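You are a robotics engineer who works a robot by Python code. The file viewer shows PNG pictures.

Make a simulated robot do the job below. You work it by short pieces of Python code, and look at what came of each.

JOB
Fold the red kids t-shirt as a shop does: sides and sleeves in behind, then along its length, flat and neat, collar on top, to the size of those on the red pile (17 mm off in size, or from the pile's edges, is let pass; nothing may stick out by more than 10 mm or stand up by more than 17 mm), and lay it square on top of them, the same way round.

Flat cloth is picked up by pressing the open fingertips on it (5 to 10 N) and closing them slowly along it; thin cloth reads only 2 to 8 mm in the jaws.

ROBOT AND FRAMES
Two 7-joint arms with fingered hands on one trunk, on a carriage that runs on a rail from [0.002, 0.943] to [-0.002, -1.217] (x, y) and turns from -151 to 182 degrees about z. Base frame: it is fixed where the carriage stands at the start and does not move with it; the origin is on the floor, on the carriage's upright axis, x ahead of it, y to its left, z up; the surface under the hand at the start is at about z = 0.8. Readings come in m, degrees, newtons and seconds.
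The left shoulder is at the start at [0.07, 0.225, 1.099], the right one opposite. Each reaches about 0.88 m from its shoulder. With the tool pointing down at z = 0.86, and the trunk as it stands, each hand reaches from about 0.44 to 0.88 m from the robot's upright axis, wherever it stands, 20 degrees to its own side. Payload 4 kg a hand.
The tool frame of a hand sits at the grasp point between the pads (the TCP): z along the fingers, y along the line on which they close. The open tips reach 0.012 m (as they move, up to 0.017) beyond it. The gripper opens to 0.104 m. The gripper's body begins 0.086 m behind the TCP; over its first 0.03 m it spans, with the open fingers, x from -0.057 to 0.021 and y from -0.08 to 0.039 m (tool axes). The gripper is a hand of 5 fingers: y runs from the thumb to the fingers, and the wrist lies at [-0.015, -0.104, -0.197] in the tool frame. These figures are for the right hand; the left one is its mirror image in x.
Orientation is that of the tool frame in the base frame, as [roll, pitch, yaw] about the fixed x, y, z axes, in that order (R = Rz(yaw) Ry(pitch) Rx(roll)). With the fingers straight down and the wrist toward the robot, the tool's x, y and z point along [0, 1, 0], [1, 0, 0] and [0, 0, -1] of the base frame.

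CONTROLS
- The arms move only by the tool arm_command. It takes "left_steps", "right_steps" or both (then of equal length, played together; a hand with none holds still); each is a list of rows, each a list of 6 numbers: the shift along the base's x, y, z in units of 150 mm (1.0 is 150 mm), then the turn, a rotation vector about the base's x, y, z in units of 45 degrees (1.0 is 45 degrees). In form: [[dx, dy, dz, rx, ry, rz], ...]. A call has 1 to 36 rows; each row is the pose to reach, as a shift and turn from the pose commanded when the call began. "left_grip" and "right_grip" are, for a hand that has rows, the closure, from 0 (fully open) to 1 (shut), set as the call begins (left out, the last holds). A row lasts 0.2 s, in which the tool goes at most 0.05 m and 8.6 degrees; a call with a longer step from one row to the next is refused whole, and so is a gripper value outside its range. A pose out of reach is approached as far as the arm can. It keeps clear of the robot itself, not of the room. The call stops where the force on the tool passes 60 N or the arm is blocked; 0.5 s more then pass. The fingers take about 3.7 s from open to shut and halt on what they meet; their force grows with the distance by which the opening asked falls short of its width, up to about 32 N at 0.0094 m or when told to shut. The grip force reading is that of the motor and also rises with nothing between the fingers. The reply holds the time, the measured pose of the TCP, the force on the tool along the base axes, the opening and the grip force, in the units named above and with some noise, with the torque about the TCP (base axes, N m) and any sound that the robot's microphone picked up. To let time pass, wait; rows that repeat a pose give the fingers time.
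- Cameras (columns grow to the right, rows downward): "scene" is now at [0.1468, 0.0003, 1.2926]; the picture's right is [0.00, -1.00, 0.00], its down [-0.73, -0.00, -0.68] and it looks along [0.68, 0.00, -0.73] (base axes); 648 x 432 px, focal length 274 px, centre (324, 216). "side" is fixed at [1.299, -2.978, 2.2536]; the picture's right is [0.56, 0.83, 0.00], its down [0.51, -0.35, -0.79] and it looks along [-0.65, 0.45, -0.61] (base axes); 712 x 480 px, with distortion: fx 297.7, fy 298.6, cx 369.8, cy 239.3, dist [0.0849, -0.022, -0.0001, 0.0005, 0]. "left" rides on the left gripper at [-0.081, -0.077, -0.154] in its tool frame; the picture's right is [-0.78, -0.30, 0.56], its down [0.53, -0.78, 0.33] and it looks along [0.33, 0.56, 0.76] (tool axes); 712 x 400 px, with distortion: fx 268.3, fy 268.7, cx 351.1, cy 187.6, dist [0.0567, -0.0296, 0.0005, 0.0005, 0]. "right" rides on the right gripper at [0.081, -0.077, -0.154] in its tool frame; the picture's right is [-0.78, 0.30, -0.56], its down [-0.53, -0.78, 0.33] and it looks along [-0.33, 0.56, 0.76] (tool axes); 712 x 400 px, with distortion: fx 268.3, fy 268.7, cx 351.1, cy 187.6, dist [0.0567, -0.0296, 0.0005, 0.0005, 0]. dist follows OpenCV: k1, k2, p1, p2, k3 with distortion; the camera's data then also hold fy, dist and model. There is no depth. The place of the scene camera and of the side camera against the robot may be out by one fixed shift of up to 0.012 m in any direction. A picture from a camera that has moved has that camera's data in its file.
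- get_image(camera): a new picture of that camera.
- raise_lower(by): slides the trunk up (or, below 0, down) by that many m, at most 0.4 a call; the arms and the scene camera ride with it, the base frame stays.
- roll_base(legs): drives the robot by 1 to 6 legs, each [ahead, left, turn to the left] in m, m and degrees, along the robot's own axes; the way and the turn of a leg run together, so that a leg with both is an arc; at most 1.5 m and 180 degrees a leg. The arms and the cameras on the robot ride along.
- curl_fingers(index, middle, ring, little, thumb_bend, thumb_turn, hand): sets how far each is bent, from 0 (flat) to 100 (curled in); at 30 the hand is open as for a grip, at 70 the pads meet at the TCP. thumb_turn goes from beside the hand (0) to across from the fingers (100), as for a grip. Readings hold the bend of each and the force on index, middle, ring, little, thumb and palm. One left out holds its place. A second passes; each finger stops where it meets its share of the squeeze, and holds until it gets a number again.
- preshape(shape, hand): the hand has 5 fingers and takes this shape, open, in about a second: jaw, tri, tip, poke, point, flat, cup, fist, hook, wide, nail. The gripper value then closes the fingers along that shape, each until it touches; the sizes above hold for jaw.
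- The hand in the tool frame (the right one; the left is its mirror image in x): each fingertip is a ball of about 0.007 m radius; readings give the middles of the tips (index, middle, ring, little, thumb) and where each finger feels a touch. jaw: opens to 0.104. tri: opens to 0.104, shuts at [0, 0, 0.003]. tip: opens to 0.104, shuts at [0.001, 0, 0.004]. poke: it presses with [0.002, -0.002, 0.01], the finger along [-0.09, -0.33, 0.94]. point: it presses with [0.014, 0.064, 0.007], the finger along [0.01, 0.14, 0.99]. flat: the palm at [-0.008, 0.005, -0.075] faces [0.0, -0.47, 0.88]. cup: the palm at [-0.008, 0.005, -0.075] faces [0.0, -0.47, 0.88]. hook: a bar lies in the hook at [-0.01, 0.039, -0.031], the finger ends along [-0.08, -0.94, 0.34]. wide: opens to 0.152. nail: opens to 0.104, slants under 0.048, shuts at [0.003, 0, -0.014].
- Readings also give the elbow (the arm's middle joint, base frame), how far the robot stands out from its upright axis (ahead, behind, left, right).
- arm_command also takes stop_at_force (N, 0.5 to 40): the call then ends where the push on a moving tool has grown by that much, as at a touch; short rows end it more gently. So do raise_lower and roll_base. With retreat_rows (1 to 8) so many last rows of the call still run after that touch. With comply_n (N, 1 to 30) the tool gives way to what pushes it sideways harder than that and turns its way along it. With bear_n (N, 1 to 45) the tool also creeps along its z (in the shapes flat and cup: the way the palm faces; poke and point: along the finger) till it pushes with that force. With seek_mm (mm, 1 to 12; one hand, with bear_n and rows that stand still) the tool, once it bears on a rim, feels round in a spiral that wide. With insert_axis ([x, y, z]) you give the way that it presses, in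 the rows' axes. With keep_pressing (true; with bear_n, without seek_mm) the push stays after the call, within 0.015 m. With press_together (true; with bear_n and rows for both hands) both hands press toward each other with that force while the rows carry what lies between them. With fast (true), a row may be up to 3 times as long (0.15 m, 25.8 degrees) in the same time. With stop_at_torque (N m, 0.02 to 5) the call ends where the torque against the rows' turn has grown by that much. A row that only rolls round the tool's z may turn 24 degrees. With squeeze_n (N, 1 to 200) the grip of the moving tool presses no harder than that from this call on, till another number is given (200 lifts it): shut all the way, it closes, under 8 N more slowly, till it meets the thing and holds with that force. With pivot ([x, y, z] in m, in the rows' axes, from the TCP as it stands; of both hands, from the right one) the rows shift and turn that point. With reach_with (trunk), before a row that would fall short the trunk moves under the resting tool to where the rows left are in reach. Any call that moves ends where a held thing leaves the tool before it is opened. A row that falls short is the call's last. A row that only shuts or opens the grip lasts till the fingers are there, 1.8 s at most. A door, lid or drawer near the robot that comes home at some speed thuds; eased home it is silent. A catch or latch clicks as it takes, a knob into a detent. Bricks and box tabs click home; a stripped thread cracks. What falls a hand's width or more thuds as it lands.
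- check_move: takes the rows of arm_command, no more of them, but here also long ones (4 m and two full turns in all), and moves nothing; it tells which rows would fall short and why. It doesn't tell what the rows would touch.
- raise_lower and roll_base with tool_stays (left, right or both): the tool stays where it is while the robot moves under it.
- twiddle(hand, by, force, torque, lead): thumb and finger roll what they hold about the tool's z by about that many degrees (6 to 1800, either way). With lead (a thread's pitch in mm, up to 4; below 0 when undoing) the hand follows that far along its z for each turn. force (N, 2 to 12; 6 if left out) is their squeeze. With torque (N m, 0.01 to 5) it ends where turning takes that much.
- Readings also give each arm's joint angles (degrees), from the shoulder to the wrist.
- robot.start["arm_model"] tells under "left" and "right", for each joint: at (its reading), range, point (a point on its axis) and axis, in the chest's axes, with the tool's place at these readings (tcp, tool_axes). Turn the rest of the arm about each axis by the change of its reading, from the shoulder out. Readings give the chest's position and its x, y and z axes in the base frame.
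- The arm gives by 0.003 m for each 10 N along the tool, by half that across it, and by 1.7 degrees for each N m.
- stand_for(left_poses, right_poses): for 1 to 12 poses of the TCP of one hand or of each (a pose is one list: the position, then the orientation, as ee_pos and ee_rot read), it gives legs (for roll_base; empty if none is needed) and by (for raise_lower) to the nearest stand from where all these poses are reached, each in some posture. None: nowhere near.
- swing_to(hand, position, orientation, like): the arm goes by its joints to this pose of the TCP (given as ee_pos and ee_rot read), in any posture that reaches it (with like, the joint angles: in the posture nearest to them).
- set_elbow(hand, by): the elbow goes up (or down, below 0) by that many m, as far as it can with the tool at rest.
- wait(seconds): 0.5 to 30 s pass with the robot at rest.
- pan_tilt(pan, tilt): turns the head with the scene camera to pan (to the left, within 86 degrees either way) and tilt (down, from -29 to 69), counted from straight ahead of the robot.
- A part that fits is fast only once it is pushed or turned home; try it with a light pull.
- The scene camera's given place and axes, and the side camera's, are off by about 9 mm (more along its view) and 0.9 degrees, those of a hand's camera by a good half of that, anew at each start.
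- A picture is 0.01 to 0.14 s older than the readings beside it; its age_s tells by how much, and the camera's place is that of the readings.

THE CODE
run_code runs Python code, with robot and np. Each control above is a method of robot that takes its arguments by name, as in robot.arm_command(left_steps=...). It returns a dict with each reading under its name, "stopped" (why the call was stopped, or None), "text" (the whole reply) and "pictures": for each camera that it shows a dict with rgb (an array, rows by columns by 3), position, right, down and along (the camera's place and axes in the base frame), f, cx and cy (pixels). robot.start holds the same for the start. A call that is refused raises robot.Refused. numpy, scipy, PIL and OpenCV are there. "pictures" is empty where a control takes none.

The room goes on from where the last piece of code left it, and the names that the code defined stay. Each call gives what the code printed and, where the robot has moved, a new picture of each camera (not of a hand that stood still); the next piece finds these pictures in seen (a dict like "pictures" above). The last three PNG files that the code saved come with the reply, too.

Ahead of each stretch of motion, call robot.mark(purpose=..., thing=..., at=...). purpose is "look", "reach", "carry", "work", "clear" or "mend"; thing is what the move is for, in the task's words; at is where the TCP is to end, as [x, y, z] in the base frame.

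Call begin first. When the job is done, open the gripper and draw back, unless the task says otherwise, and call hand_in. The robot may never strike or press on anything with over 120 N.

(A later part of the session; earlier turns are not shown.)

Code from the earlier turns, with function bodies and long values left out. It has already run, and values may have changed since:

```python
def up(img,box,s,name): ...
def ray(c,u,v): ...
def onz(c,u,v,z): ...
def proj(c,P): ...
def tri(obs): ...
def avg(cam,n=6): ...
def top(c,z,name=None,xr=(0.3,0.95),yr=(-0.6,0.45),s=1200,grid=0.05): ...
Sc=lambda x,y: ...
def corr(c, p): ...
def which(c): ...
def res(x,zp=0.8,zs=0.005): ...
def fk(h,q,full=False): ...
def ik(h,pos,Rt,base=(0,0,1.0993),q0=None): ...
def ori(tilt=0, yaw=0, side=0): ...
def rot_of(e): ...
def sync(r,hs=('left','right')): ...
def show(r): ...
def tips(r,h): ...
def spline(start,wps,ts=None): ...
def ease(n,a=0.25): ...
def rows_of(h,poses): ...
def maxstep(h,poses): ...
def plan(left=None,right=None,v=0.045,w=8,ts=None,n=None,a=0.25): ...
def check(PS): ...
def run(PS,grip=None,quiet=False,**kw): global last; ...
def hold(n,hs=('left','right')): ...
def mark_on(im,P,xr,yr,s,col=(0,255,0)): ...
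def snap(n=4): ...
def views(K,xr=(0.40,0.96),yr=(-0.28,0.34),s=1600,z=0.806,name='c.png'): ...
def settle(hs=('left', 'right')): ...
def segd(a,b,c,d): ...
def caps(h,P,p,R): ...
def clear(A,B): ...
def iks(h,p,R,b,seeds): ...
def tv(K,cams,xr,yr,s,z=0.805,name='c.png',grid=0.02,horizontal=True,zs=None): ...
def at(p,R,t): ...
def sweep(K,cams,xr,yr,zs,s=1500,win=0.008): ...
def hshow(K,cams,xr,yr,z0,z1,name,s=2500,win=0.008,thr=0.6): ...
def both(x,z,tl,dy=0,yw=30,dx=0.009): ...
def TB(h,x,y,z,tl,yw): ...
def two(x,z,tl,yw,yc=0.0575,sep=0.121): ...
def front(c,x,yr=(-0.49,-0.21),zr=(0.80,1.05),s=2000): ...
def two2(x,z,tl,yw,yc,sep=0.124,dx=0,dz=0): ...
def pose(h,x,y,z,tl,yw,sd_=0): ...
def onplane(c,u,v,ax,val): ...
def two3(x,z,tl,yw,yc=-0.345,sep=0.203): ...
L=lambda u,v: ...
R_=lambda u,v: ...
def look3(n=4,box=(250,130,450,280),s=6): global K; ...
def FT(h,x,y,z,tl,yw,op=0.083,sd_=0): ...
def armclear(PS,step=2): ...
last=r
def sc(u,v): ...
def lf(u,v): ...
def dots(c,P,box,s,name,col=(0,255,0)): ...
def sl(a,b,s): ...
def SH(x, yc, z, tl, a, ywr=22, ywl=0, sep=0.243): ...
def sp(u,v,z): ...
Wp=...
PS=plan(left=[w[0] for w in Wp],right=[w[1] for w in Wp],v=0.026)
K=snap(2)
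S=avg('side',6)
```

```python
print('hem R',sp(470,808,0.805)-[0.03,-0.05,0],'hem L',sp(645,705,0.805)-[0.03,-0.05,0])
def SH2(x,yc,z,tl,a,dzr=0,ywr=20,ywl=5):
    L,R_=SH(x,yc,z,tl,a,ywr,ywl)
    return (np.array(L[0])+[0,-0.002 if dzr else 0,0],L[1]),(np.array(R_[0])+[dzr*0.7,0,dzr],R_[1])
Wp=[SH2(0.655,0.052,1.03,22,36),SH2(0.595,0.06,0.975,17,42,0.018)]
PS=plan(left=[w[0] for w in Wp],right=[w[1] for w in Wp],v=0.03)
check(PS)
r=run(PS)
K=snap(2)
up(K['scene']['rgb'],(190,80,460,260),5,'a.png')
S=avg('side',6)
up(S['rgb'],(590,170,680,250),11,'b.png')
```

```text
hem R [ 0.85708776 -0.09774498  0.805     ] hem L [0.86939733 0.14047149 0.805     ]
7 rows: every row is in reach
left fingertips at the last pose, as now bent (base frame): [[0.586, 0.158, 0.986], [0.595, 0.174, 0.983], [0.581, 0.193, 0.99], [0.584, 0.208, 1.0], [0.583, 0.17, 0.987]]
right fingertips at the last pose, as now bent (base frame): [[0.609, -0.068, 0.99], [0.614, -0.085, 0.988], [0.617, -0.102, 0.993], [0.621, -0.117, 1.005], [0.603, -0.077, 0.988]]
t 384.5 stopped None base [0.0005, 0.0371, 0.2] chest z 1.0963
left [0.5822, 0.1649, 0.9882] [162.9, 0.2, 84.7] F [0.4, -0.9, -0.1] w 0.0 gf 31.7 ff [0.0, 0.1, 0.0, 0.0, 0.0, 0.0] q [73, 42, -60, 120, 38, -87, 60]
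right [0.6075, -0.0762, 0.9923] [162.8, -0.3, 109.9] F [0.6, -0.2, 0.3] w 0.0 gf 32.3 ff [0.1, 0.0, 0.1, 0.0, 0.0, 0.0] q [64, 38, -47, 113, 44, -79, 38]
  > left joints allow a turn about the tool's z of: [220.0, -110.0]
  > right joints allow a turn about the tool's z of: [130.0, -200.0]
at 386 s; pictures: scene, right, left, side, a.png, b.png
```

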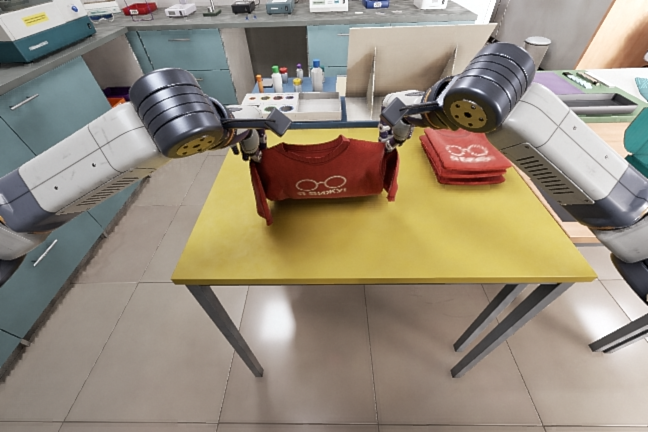

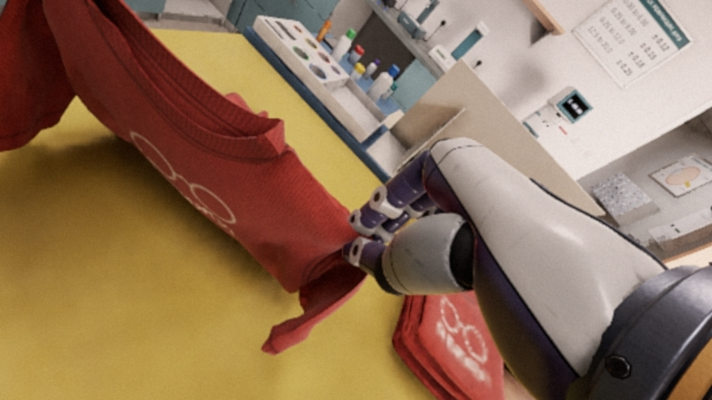

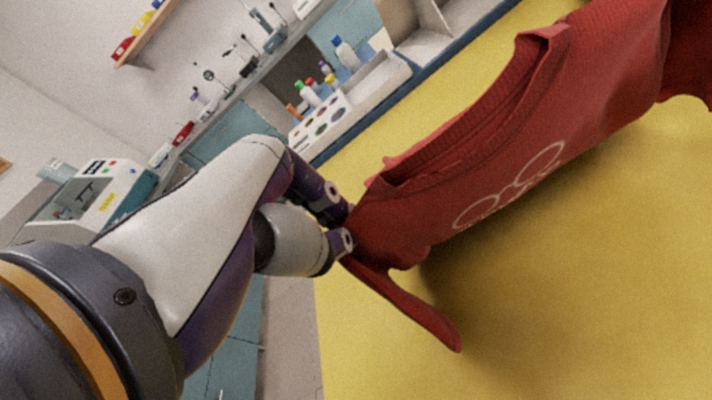

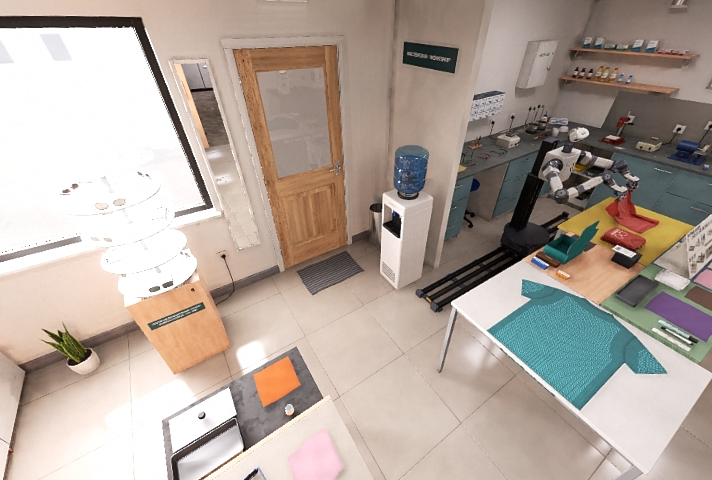

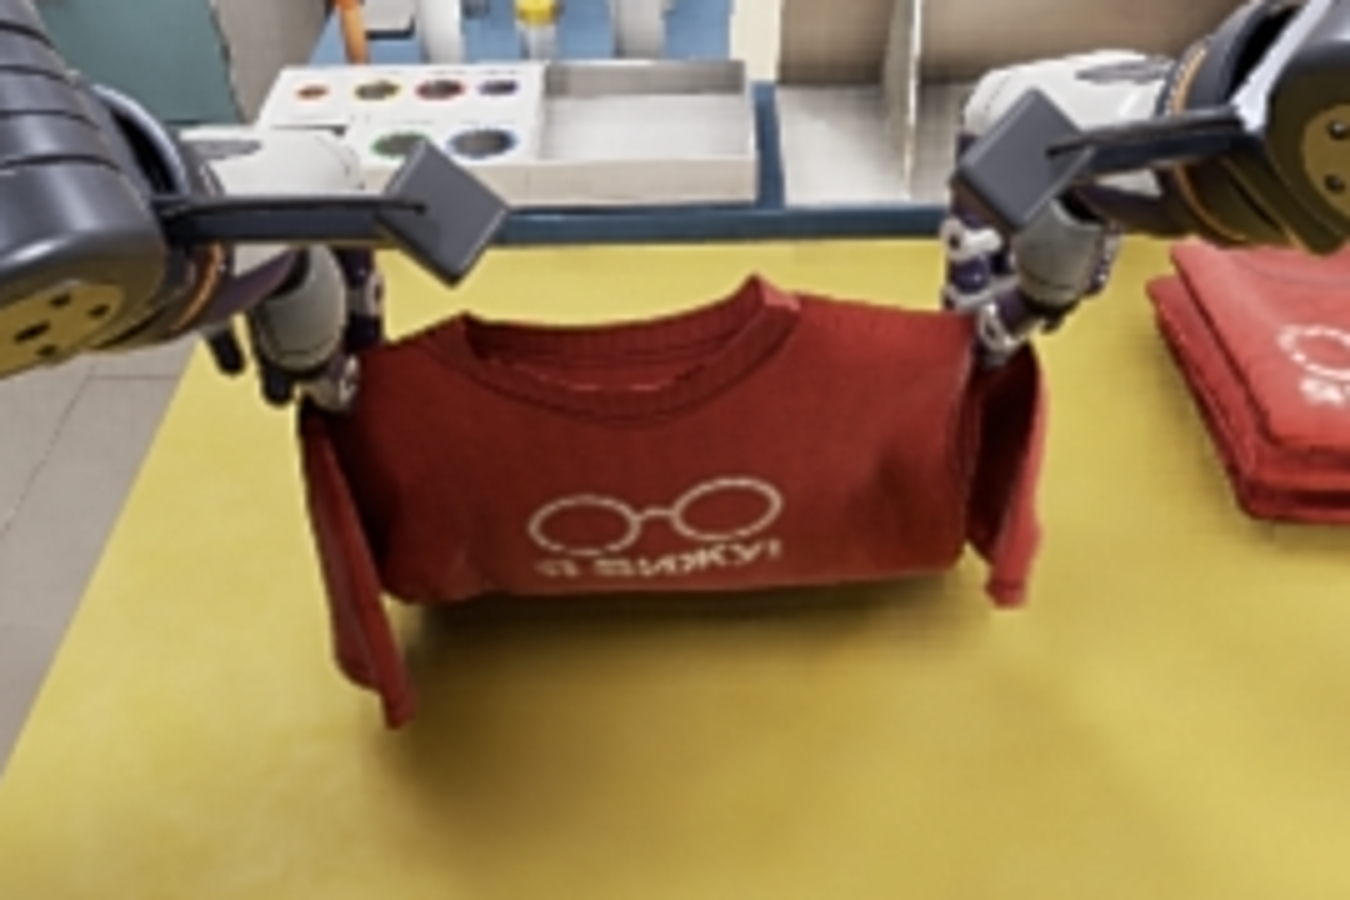

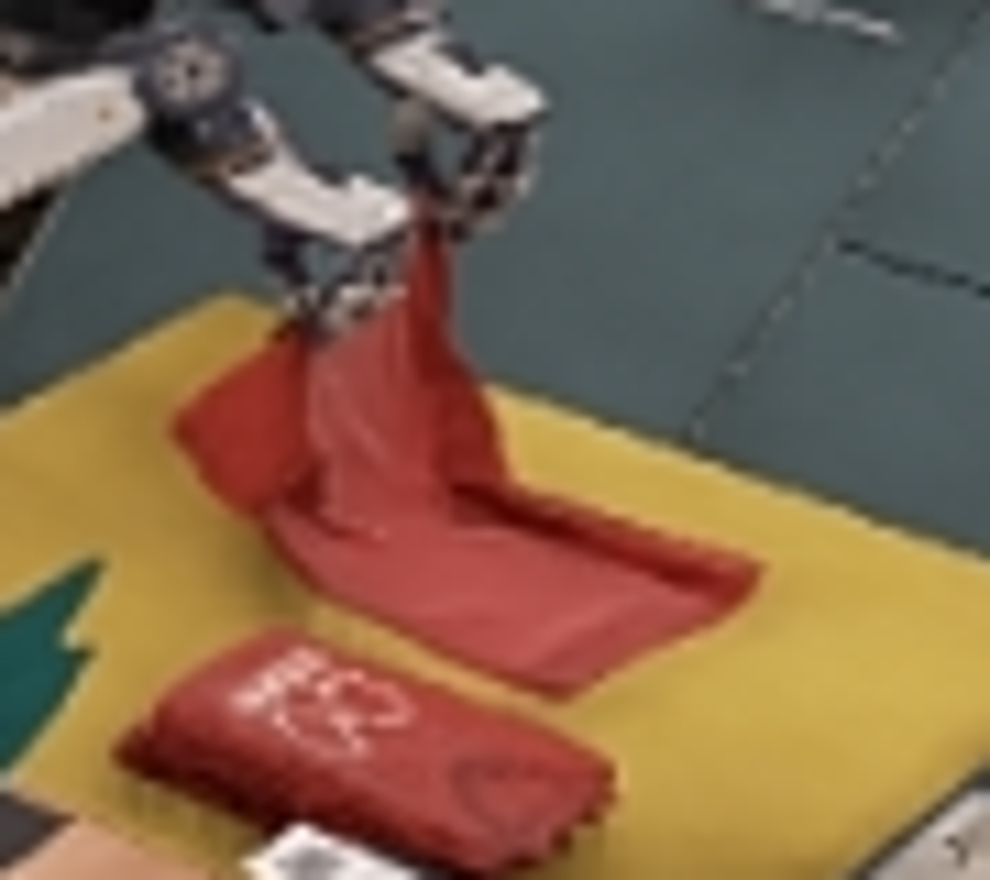

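```python
L=[pose('left',0.568,0.153,0.962,15,5),pose('left',0.548,0.122,0.935,13,5),pose('left',0.528,0.103,0.908,12,5)]
R_=[pose('right',0.598,-0.086,0.983,15,20),pose('right',0.585,-0.115,0.968,13,20),pose('right',0.567,-0.132,0.948,12,20)]
print([round(np.linalg.norm(np.array(a[0])-b[0]),4) for a,b in zip(L,R_)])
PS=plan(left=L,right=R_,v=0.022,ts=[0,0.27,0.65,1])
r=run(PS)
K=snap(2)
up(K['scene']['rgb'],(190,100,460,280),5,'a.png')
S=avg('side',6)
up(S['rgb'],(590,170,680,250),11,'b.png')
```

```text
[np.float64(0.2418), np.float64(0.2421), np.float64(0.2415)]
t 387.5 stopped None base [0.0005, 0.0371, 0.2] chest z 1.0968
left [0.5274, 0.1025, 0.9082] [167.9, 0.2, 84.8] F [0.2, -0.6, 0.0] w 0.0 gf 32.1 ff [0.0, 0.0, 0.0, 0.0, 0.0, 0.0] q [67, 34, -68, 125, 30, -94, 71]
right [0.5672, -0.1332, 0.9478] [168.3, 0.0, 109.9] F [0.8, -0.1, 0.3] w 0.0 gf 31.7 ff [0.0, 0.1, 0.0, 0.0, 0.1, 0.0] q [57, 49, -44, 119, 50, -77, 36]
  > left joints allow a turn about the tool's z of: [240.0, -90.0]
  > right joints allow a turn about the tool's z of: [130.0, -200.0]
at 388 s; pictures: scene, right, left, side, a.png, b.png
```

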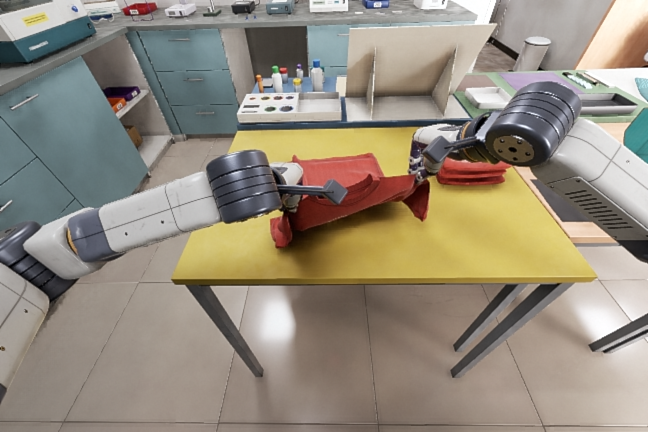

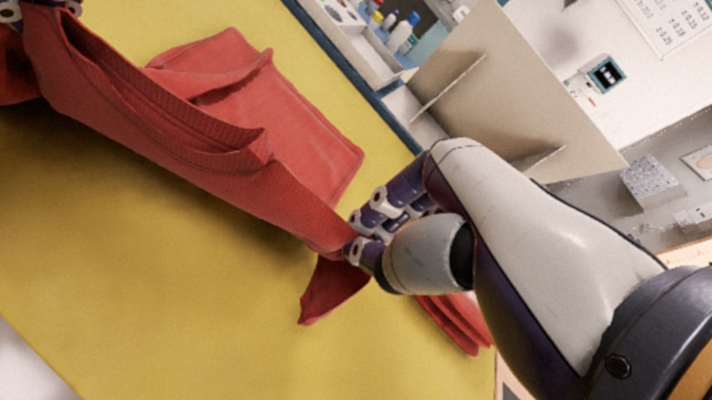

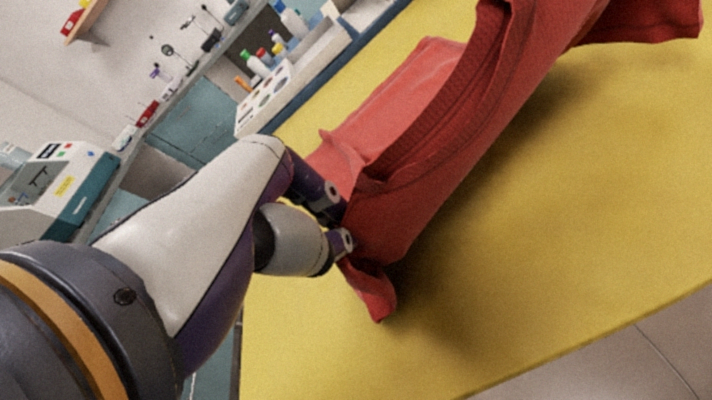

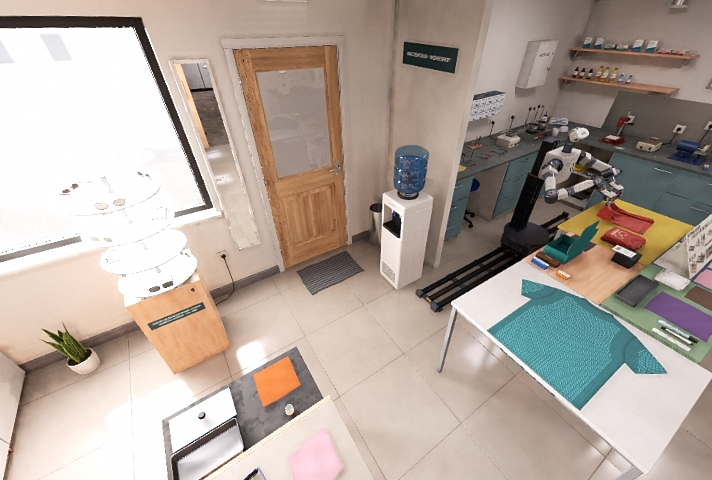

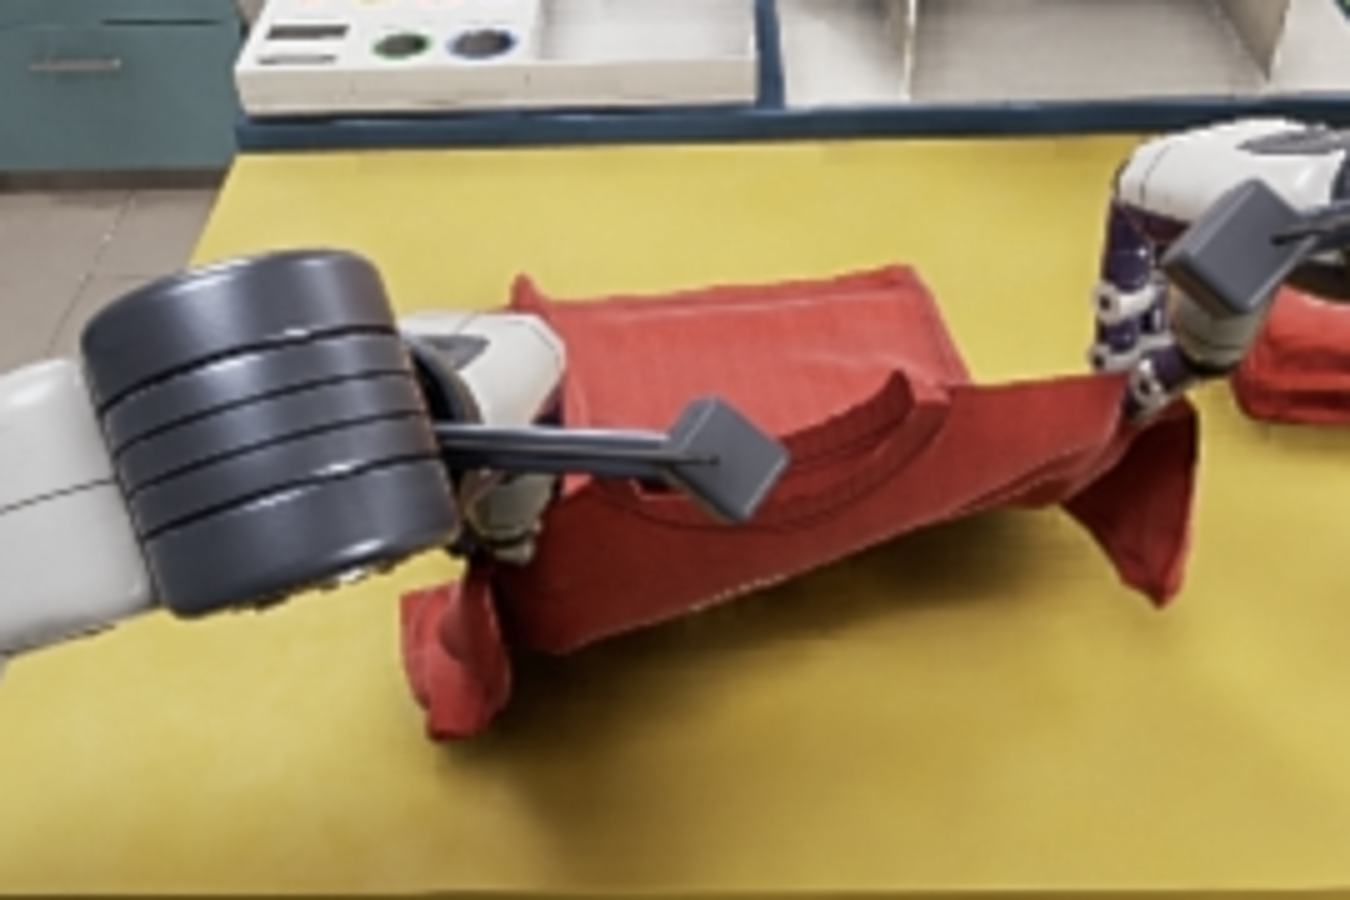

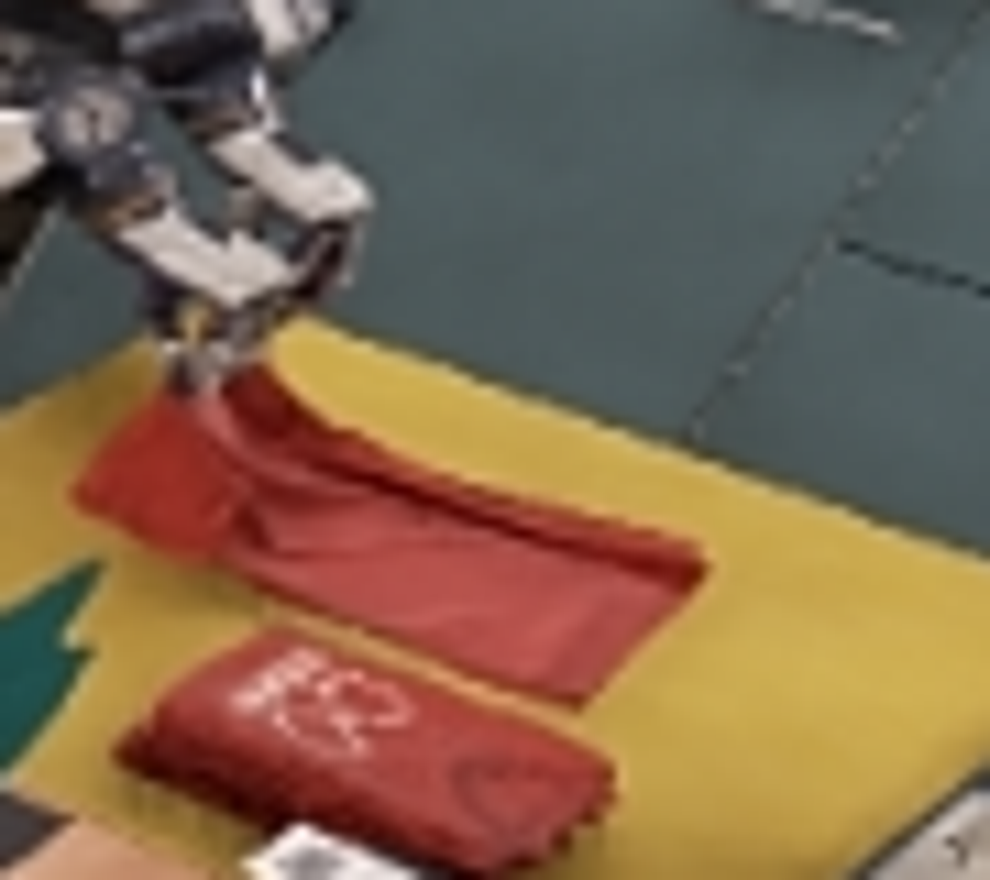

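```python
L=[pose('left',0.518,0.107,0.897,11,6),pose('left',0.498,0.130,0.875,9,7),pose('left',0.472,0.146,0.848,7,8),pose('left',0.447,0.145,0.824,6,8)]
R_=[pose('right',0.553,-0.131,0.922,11,19),pose('right',0.528,-0.110,0.893,10,17),pose('right',0.499,-0.096,0.858,9,14),pose('right',0.472,-0.098,0.824,8,12)]
print([round(np.linalg.norm(np.array(a[0])-b[0]),4) for a,b in zip(L,R_)])
PS=plan(left=L,right=R_,v=0.024,ts=[0,0.18,0.45,0.73,1])
check(PS);print(armclear(PS))
```

```text
[np.float64(0.2419), np.float64(0.2425), np.float64(0.2437), np.float64(0.2443)]
9 rows: every row is in reach
left fingertips at the last pose, as now bent (base frame): [[0.449, 0.137, 0.82], [0.458, 0.153, 0.817], [0.447, 0.172, 0.827], [0.453, 0.187, 0.836], [0.447, 0.149, 0.823]]
right fingertips at the last pose, as now bent (base frame): [[0.474, -0.091, 0.82], [0.477, -0.109, 0.819], [0.478, -0.126, 0.824], [0.481, -0.141, 0.836], [0.467, -0.099, 0.82]]
[np.float64(0.081), np.float64(0.079), np.float64(0.075), np.float64(0.069), np.float64(0.068), np.float64(0.068)]
at 388 s; pictures: scene, side
```

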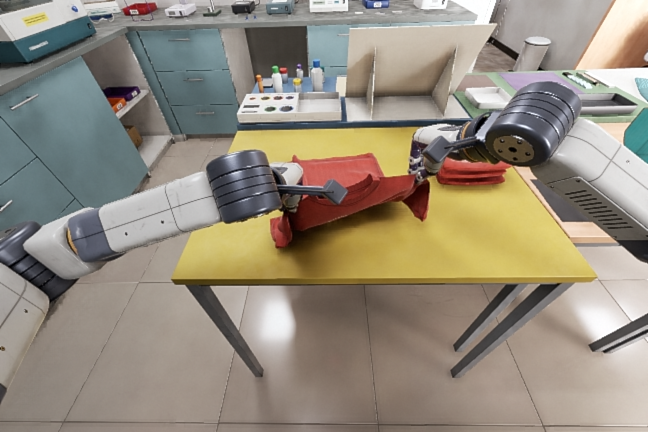

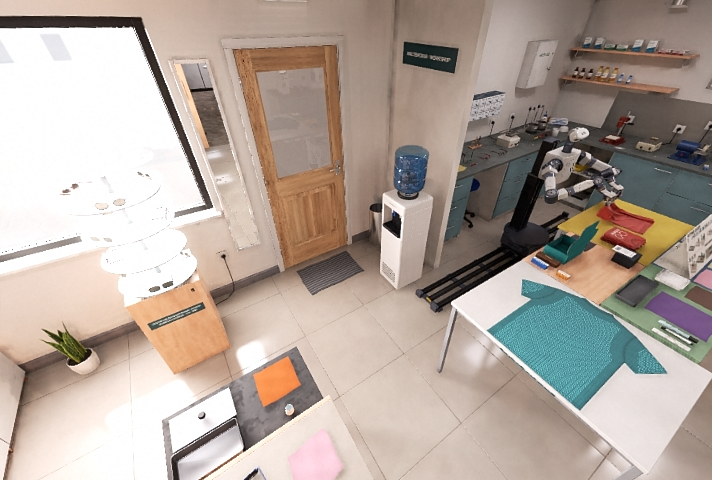

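```python
r=run(PS)
look3(box=(190,130,470,310),s=5)
```

```text
t 390.2 stopped None base [0.0005, 0.0371, 0.2] chest z 1.0964
left [0.4466, 0.1441, 0.8238] [173.7, 0.0, 81.7] F [0.4, -1.1, 0.0] w 0.0 gf 31.4 ff [0.1, 0.1, 0.0, 0.0, 0.1, 0.1] q [56, 46, -74, 136, 25, -89, 73]
right [0.4717, -0.099, 0.8239] [172.1, -0.1, 101.9] F [0.7, 0.3, 0.4] w 0.0 gf 31.8 ff [0.1, 0.1, 0.0, 0.0, 0.1, 0.1] q [40, 48, -55, 134, 25, -82, 57]
  > left joints allow a turn about the tool's z of: [250.0, -30.0]
  > right joints allow a turn about the tool's z of: [40.0, -240.0]
at 390 s; pictures: scene, right, left, side, a.png, l.png, r.png
```

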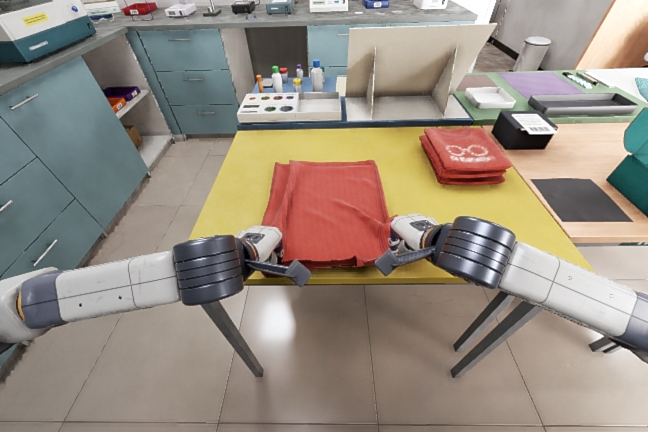

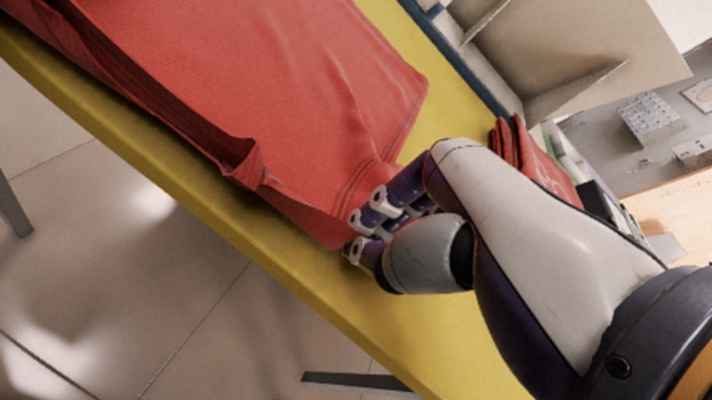

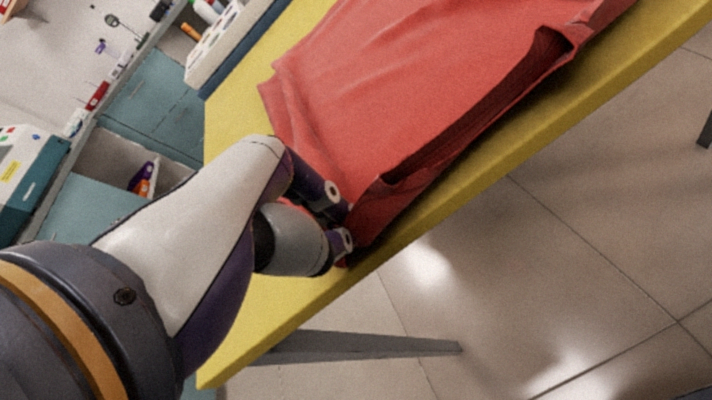

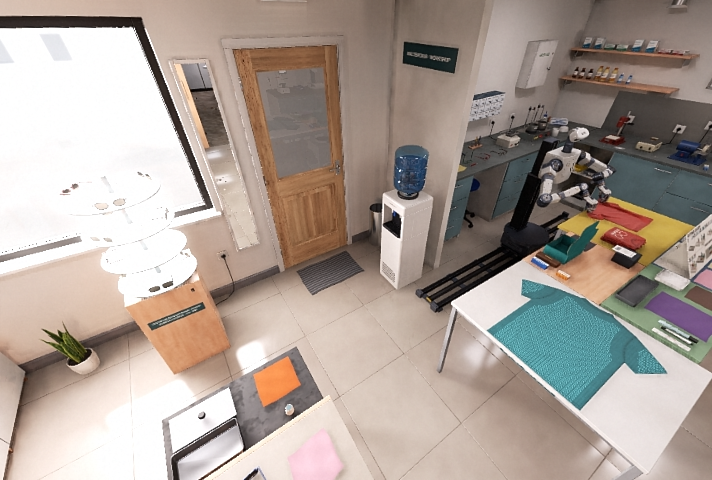

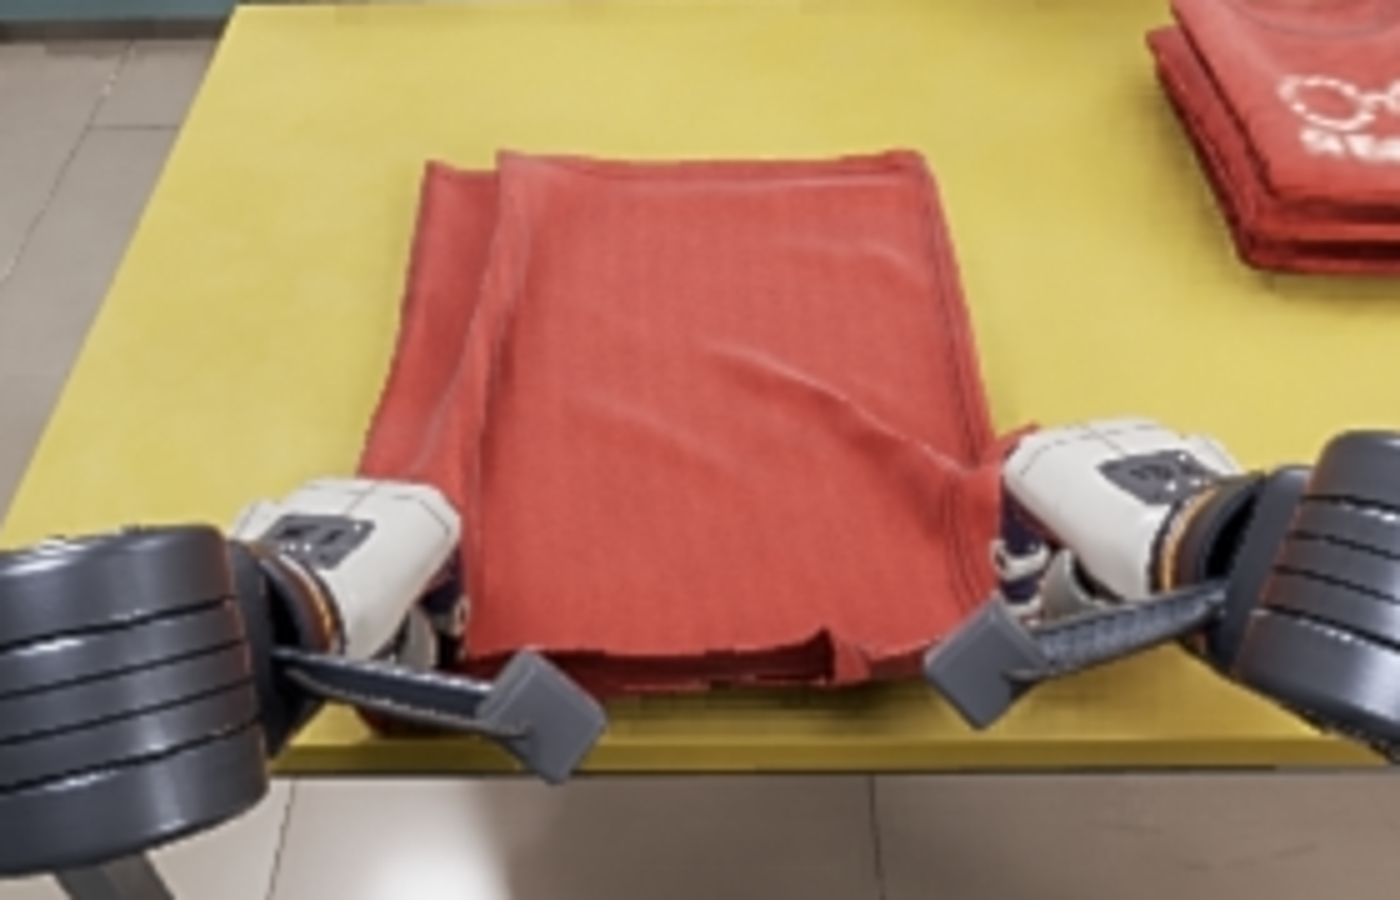

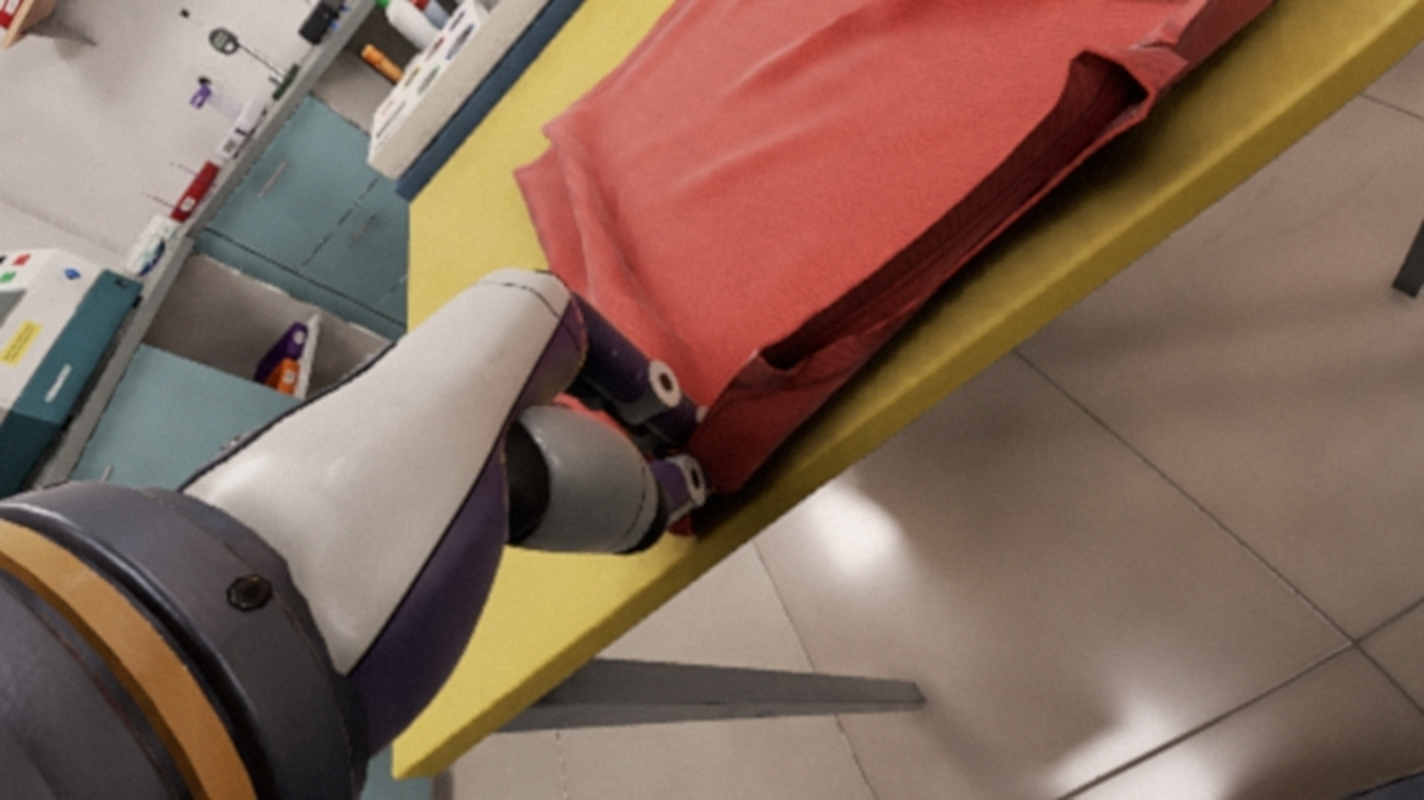

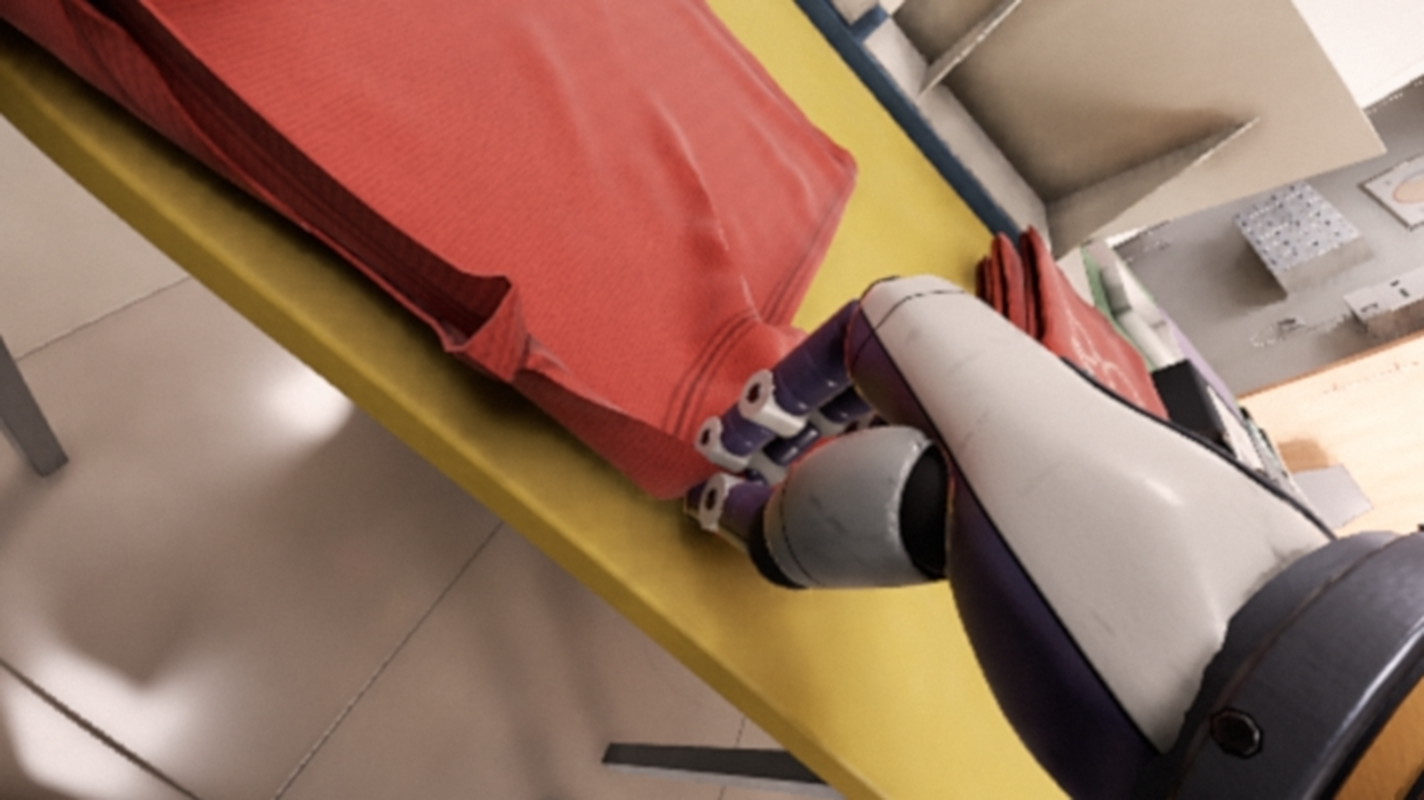

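```python
robot.mark(purpose="clear",thing="red t-shirt",at=[0.53,0.17,0.96])
PS=plan(left=[pose('left',0.442,0.145,0.827,6,9)],right=[pose('right',0.462,-0.098,0.827,11,12)],n=6)
r=run(PS,grip=0.6,quiet=True)
PS=plan(left=[pose('left',0.446,0.146,0.865,4,11),pose('left',0.50,0.15,0.93,-2,20),pose('left',0.56,0.16,0.96,-5,30)],
        right=[pose('right',0.464,-0.098,0.865,8,14),pose('right',0.51,-0.09,0.93,0,22),pose('right',0.56,-0.07,0.96,-5,30)],v=0.035)
check(PS)
r=run(PS)
look3(box=(190,130,470,310),s=5)
```

```text
8 rows: every row is in reach
left fingertips at the last pose, as now bent (base frame): [[0.581, 0.14, 0.954], [0.589, 0.155, 0.954], [0.598, 0.169, 0.958], [0.608, 0.18, 0.969], [0.534, 0.173, 0.96]]
right fingertips at the last pose, as now bent (base frame): [[0.581, -0.052, 0.954], [0.589, -0.066, 0.953], [0.598, -0.08, 0.957], [0.608, -0.092, 0.969], [0.535, -0.085, 0.959]]
t 394.0 stopped None base [0.0005, 0.0371, 0.2] chest z 1.0963
left [0.5601, 0.159, 0.9601] [-175.3, 0.3, 59.8] F [-0.1, -0.3, -0.1] w 0.0426 gf 0.1 ff [0.1, 0.1, 0.0, 0.0, 0.0, 0.1] q [76, 40, -60, 106, 69, -85, 29]
right [0.5602, -0.071, 0.9606] [-174.8, -0.2, 119.9] F [0.7, -0.8, 0.2] w 0.0423 gf 0.0 ff [0.1, 0.0, 0.0, 0.0, 0.0, 0.0] q [69, 33, -49, 105, 62, -94, 28]
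  > left joints allow a turn about the tool's z of: [170.0, -170.0]
  > right joints allow a turn about the tool's z of: [170.0, -170.0]
at 394 s; pictures: scene, right, left, side, a.png, l.png, r.png
```

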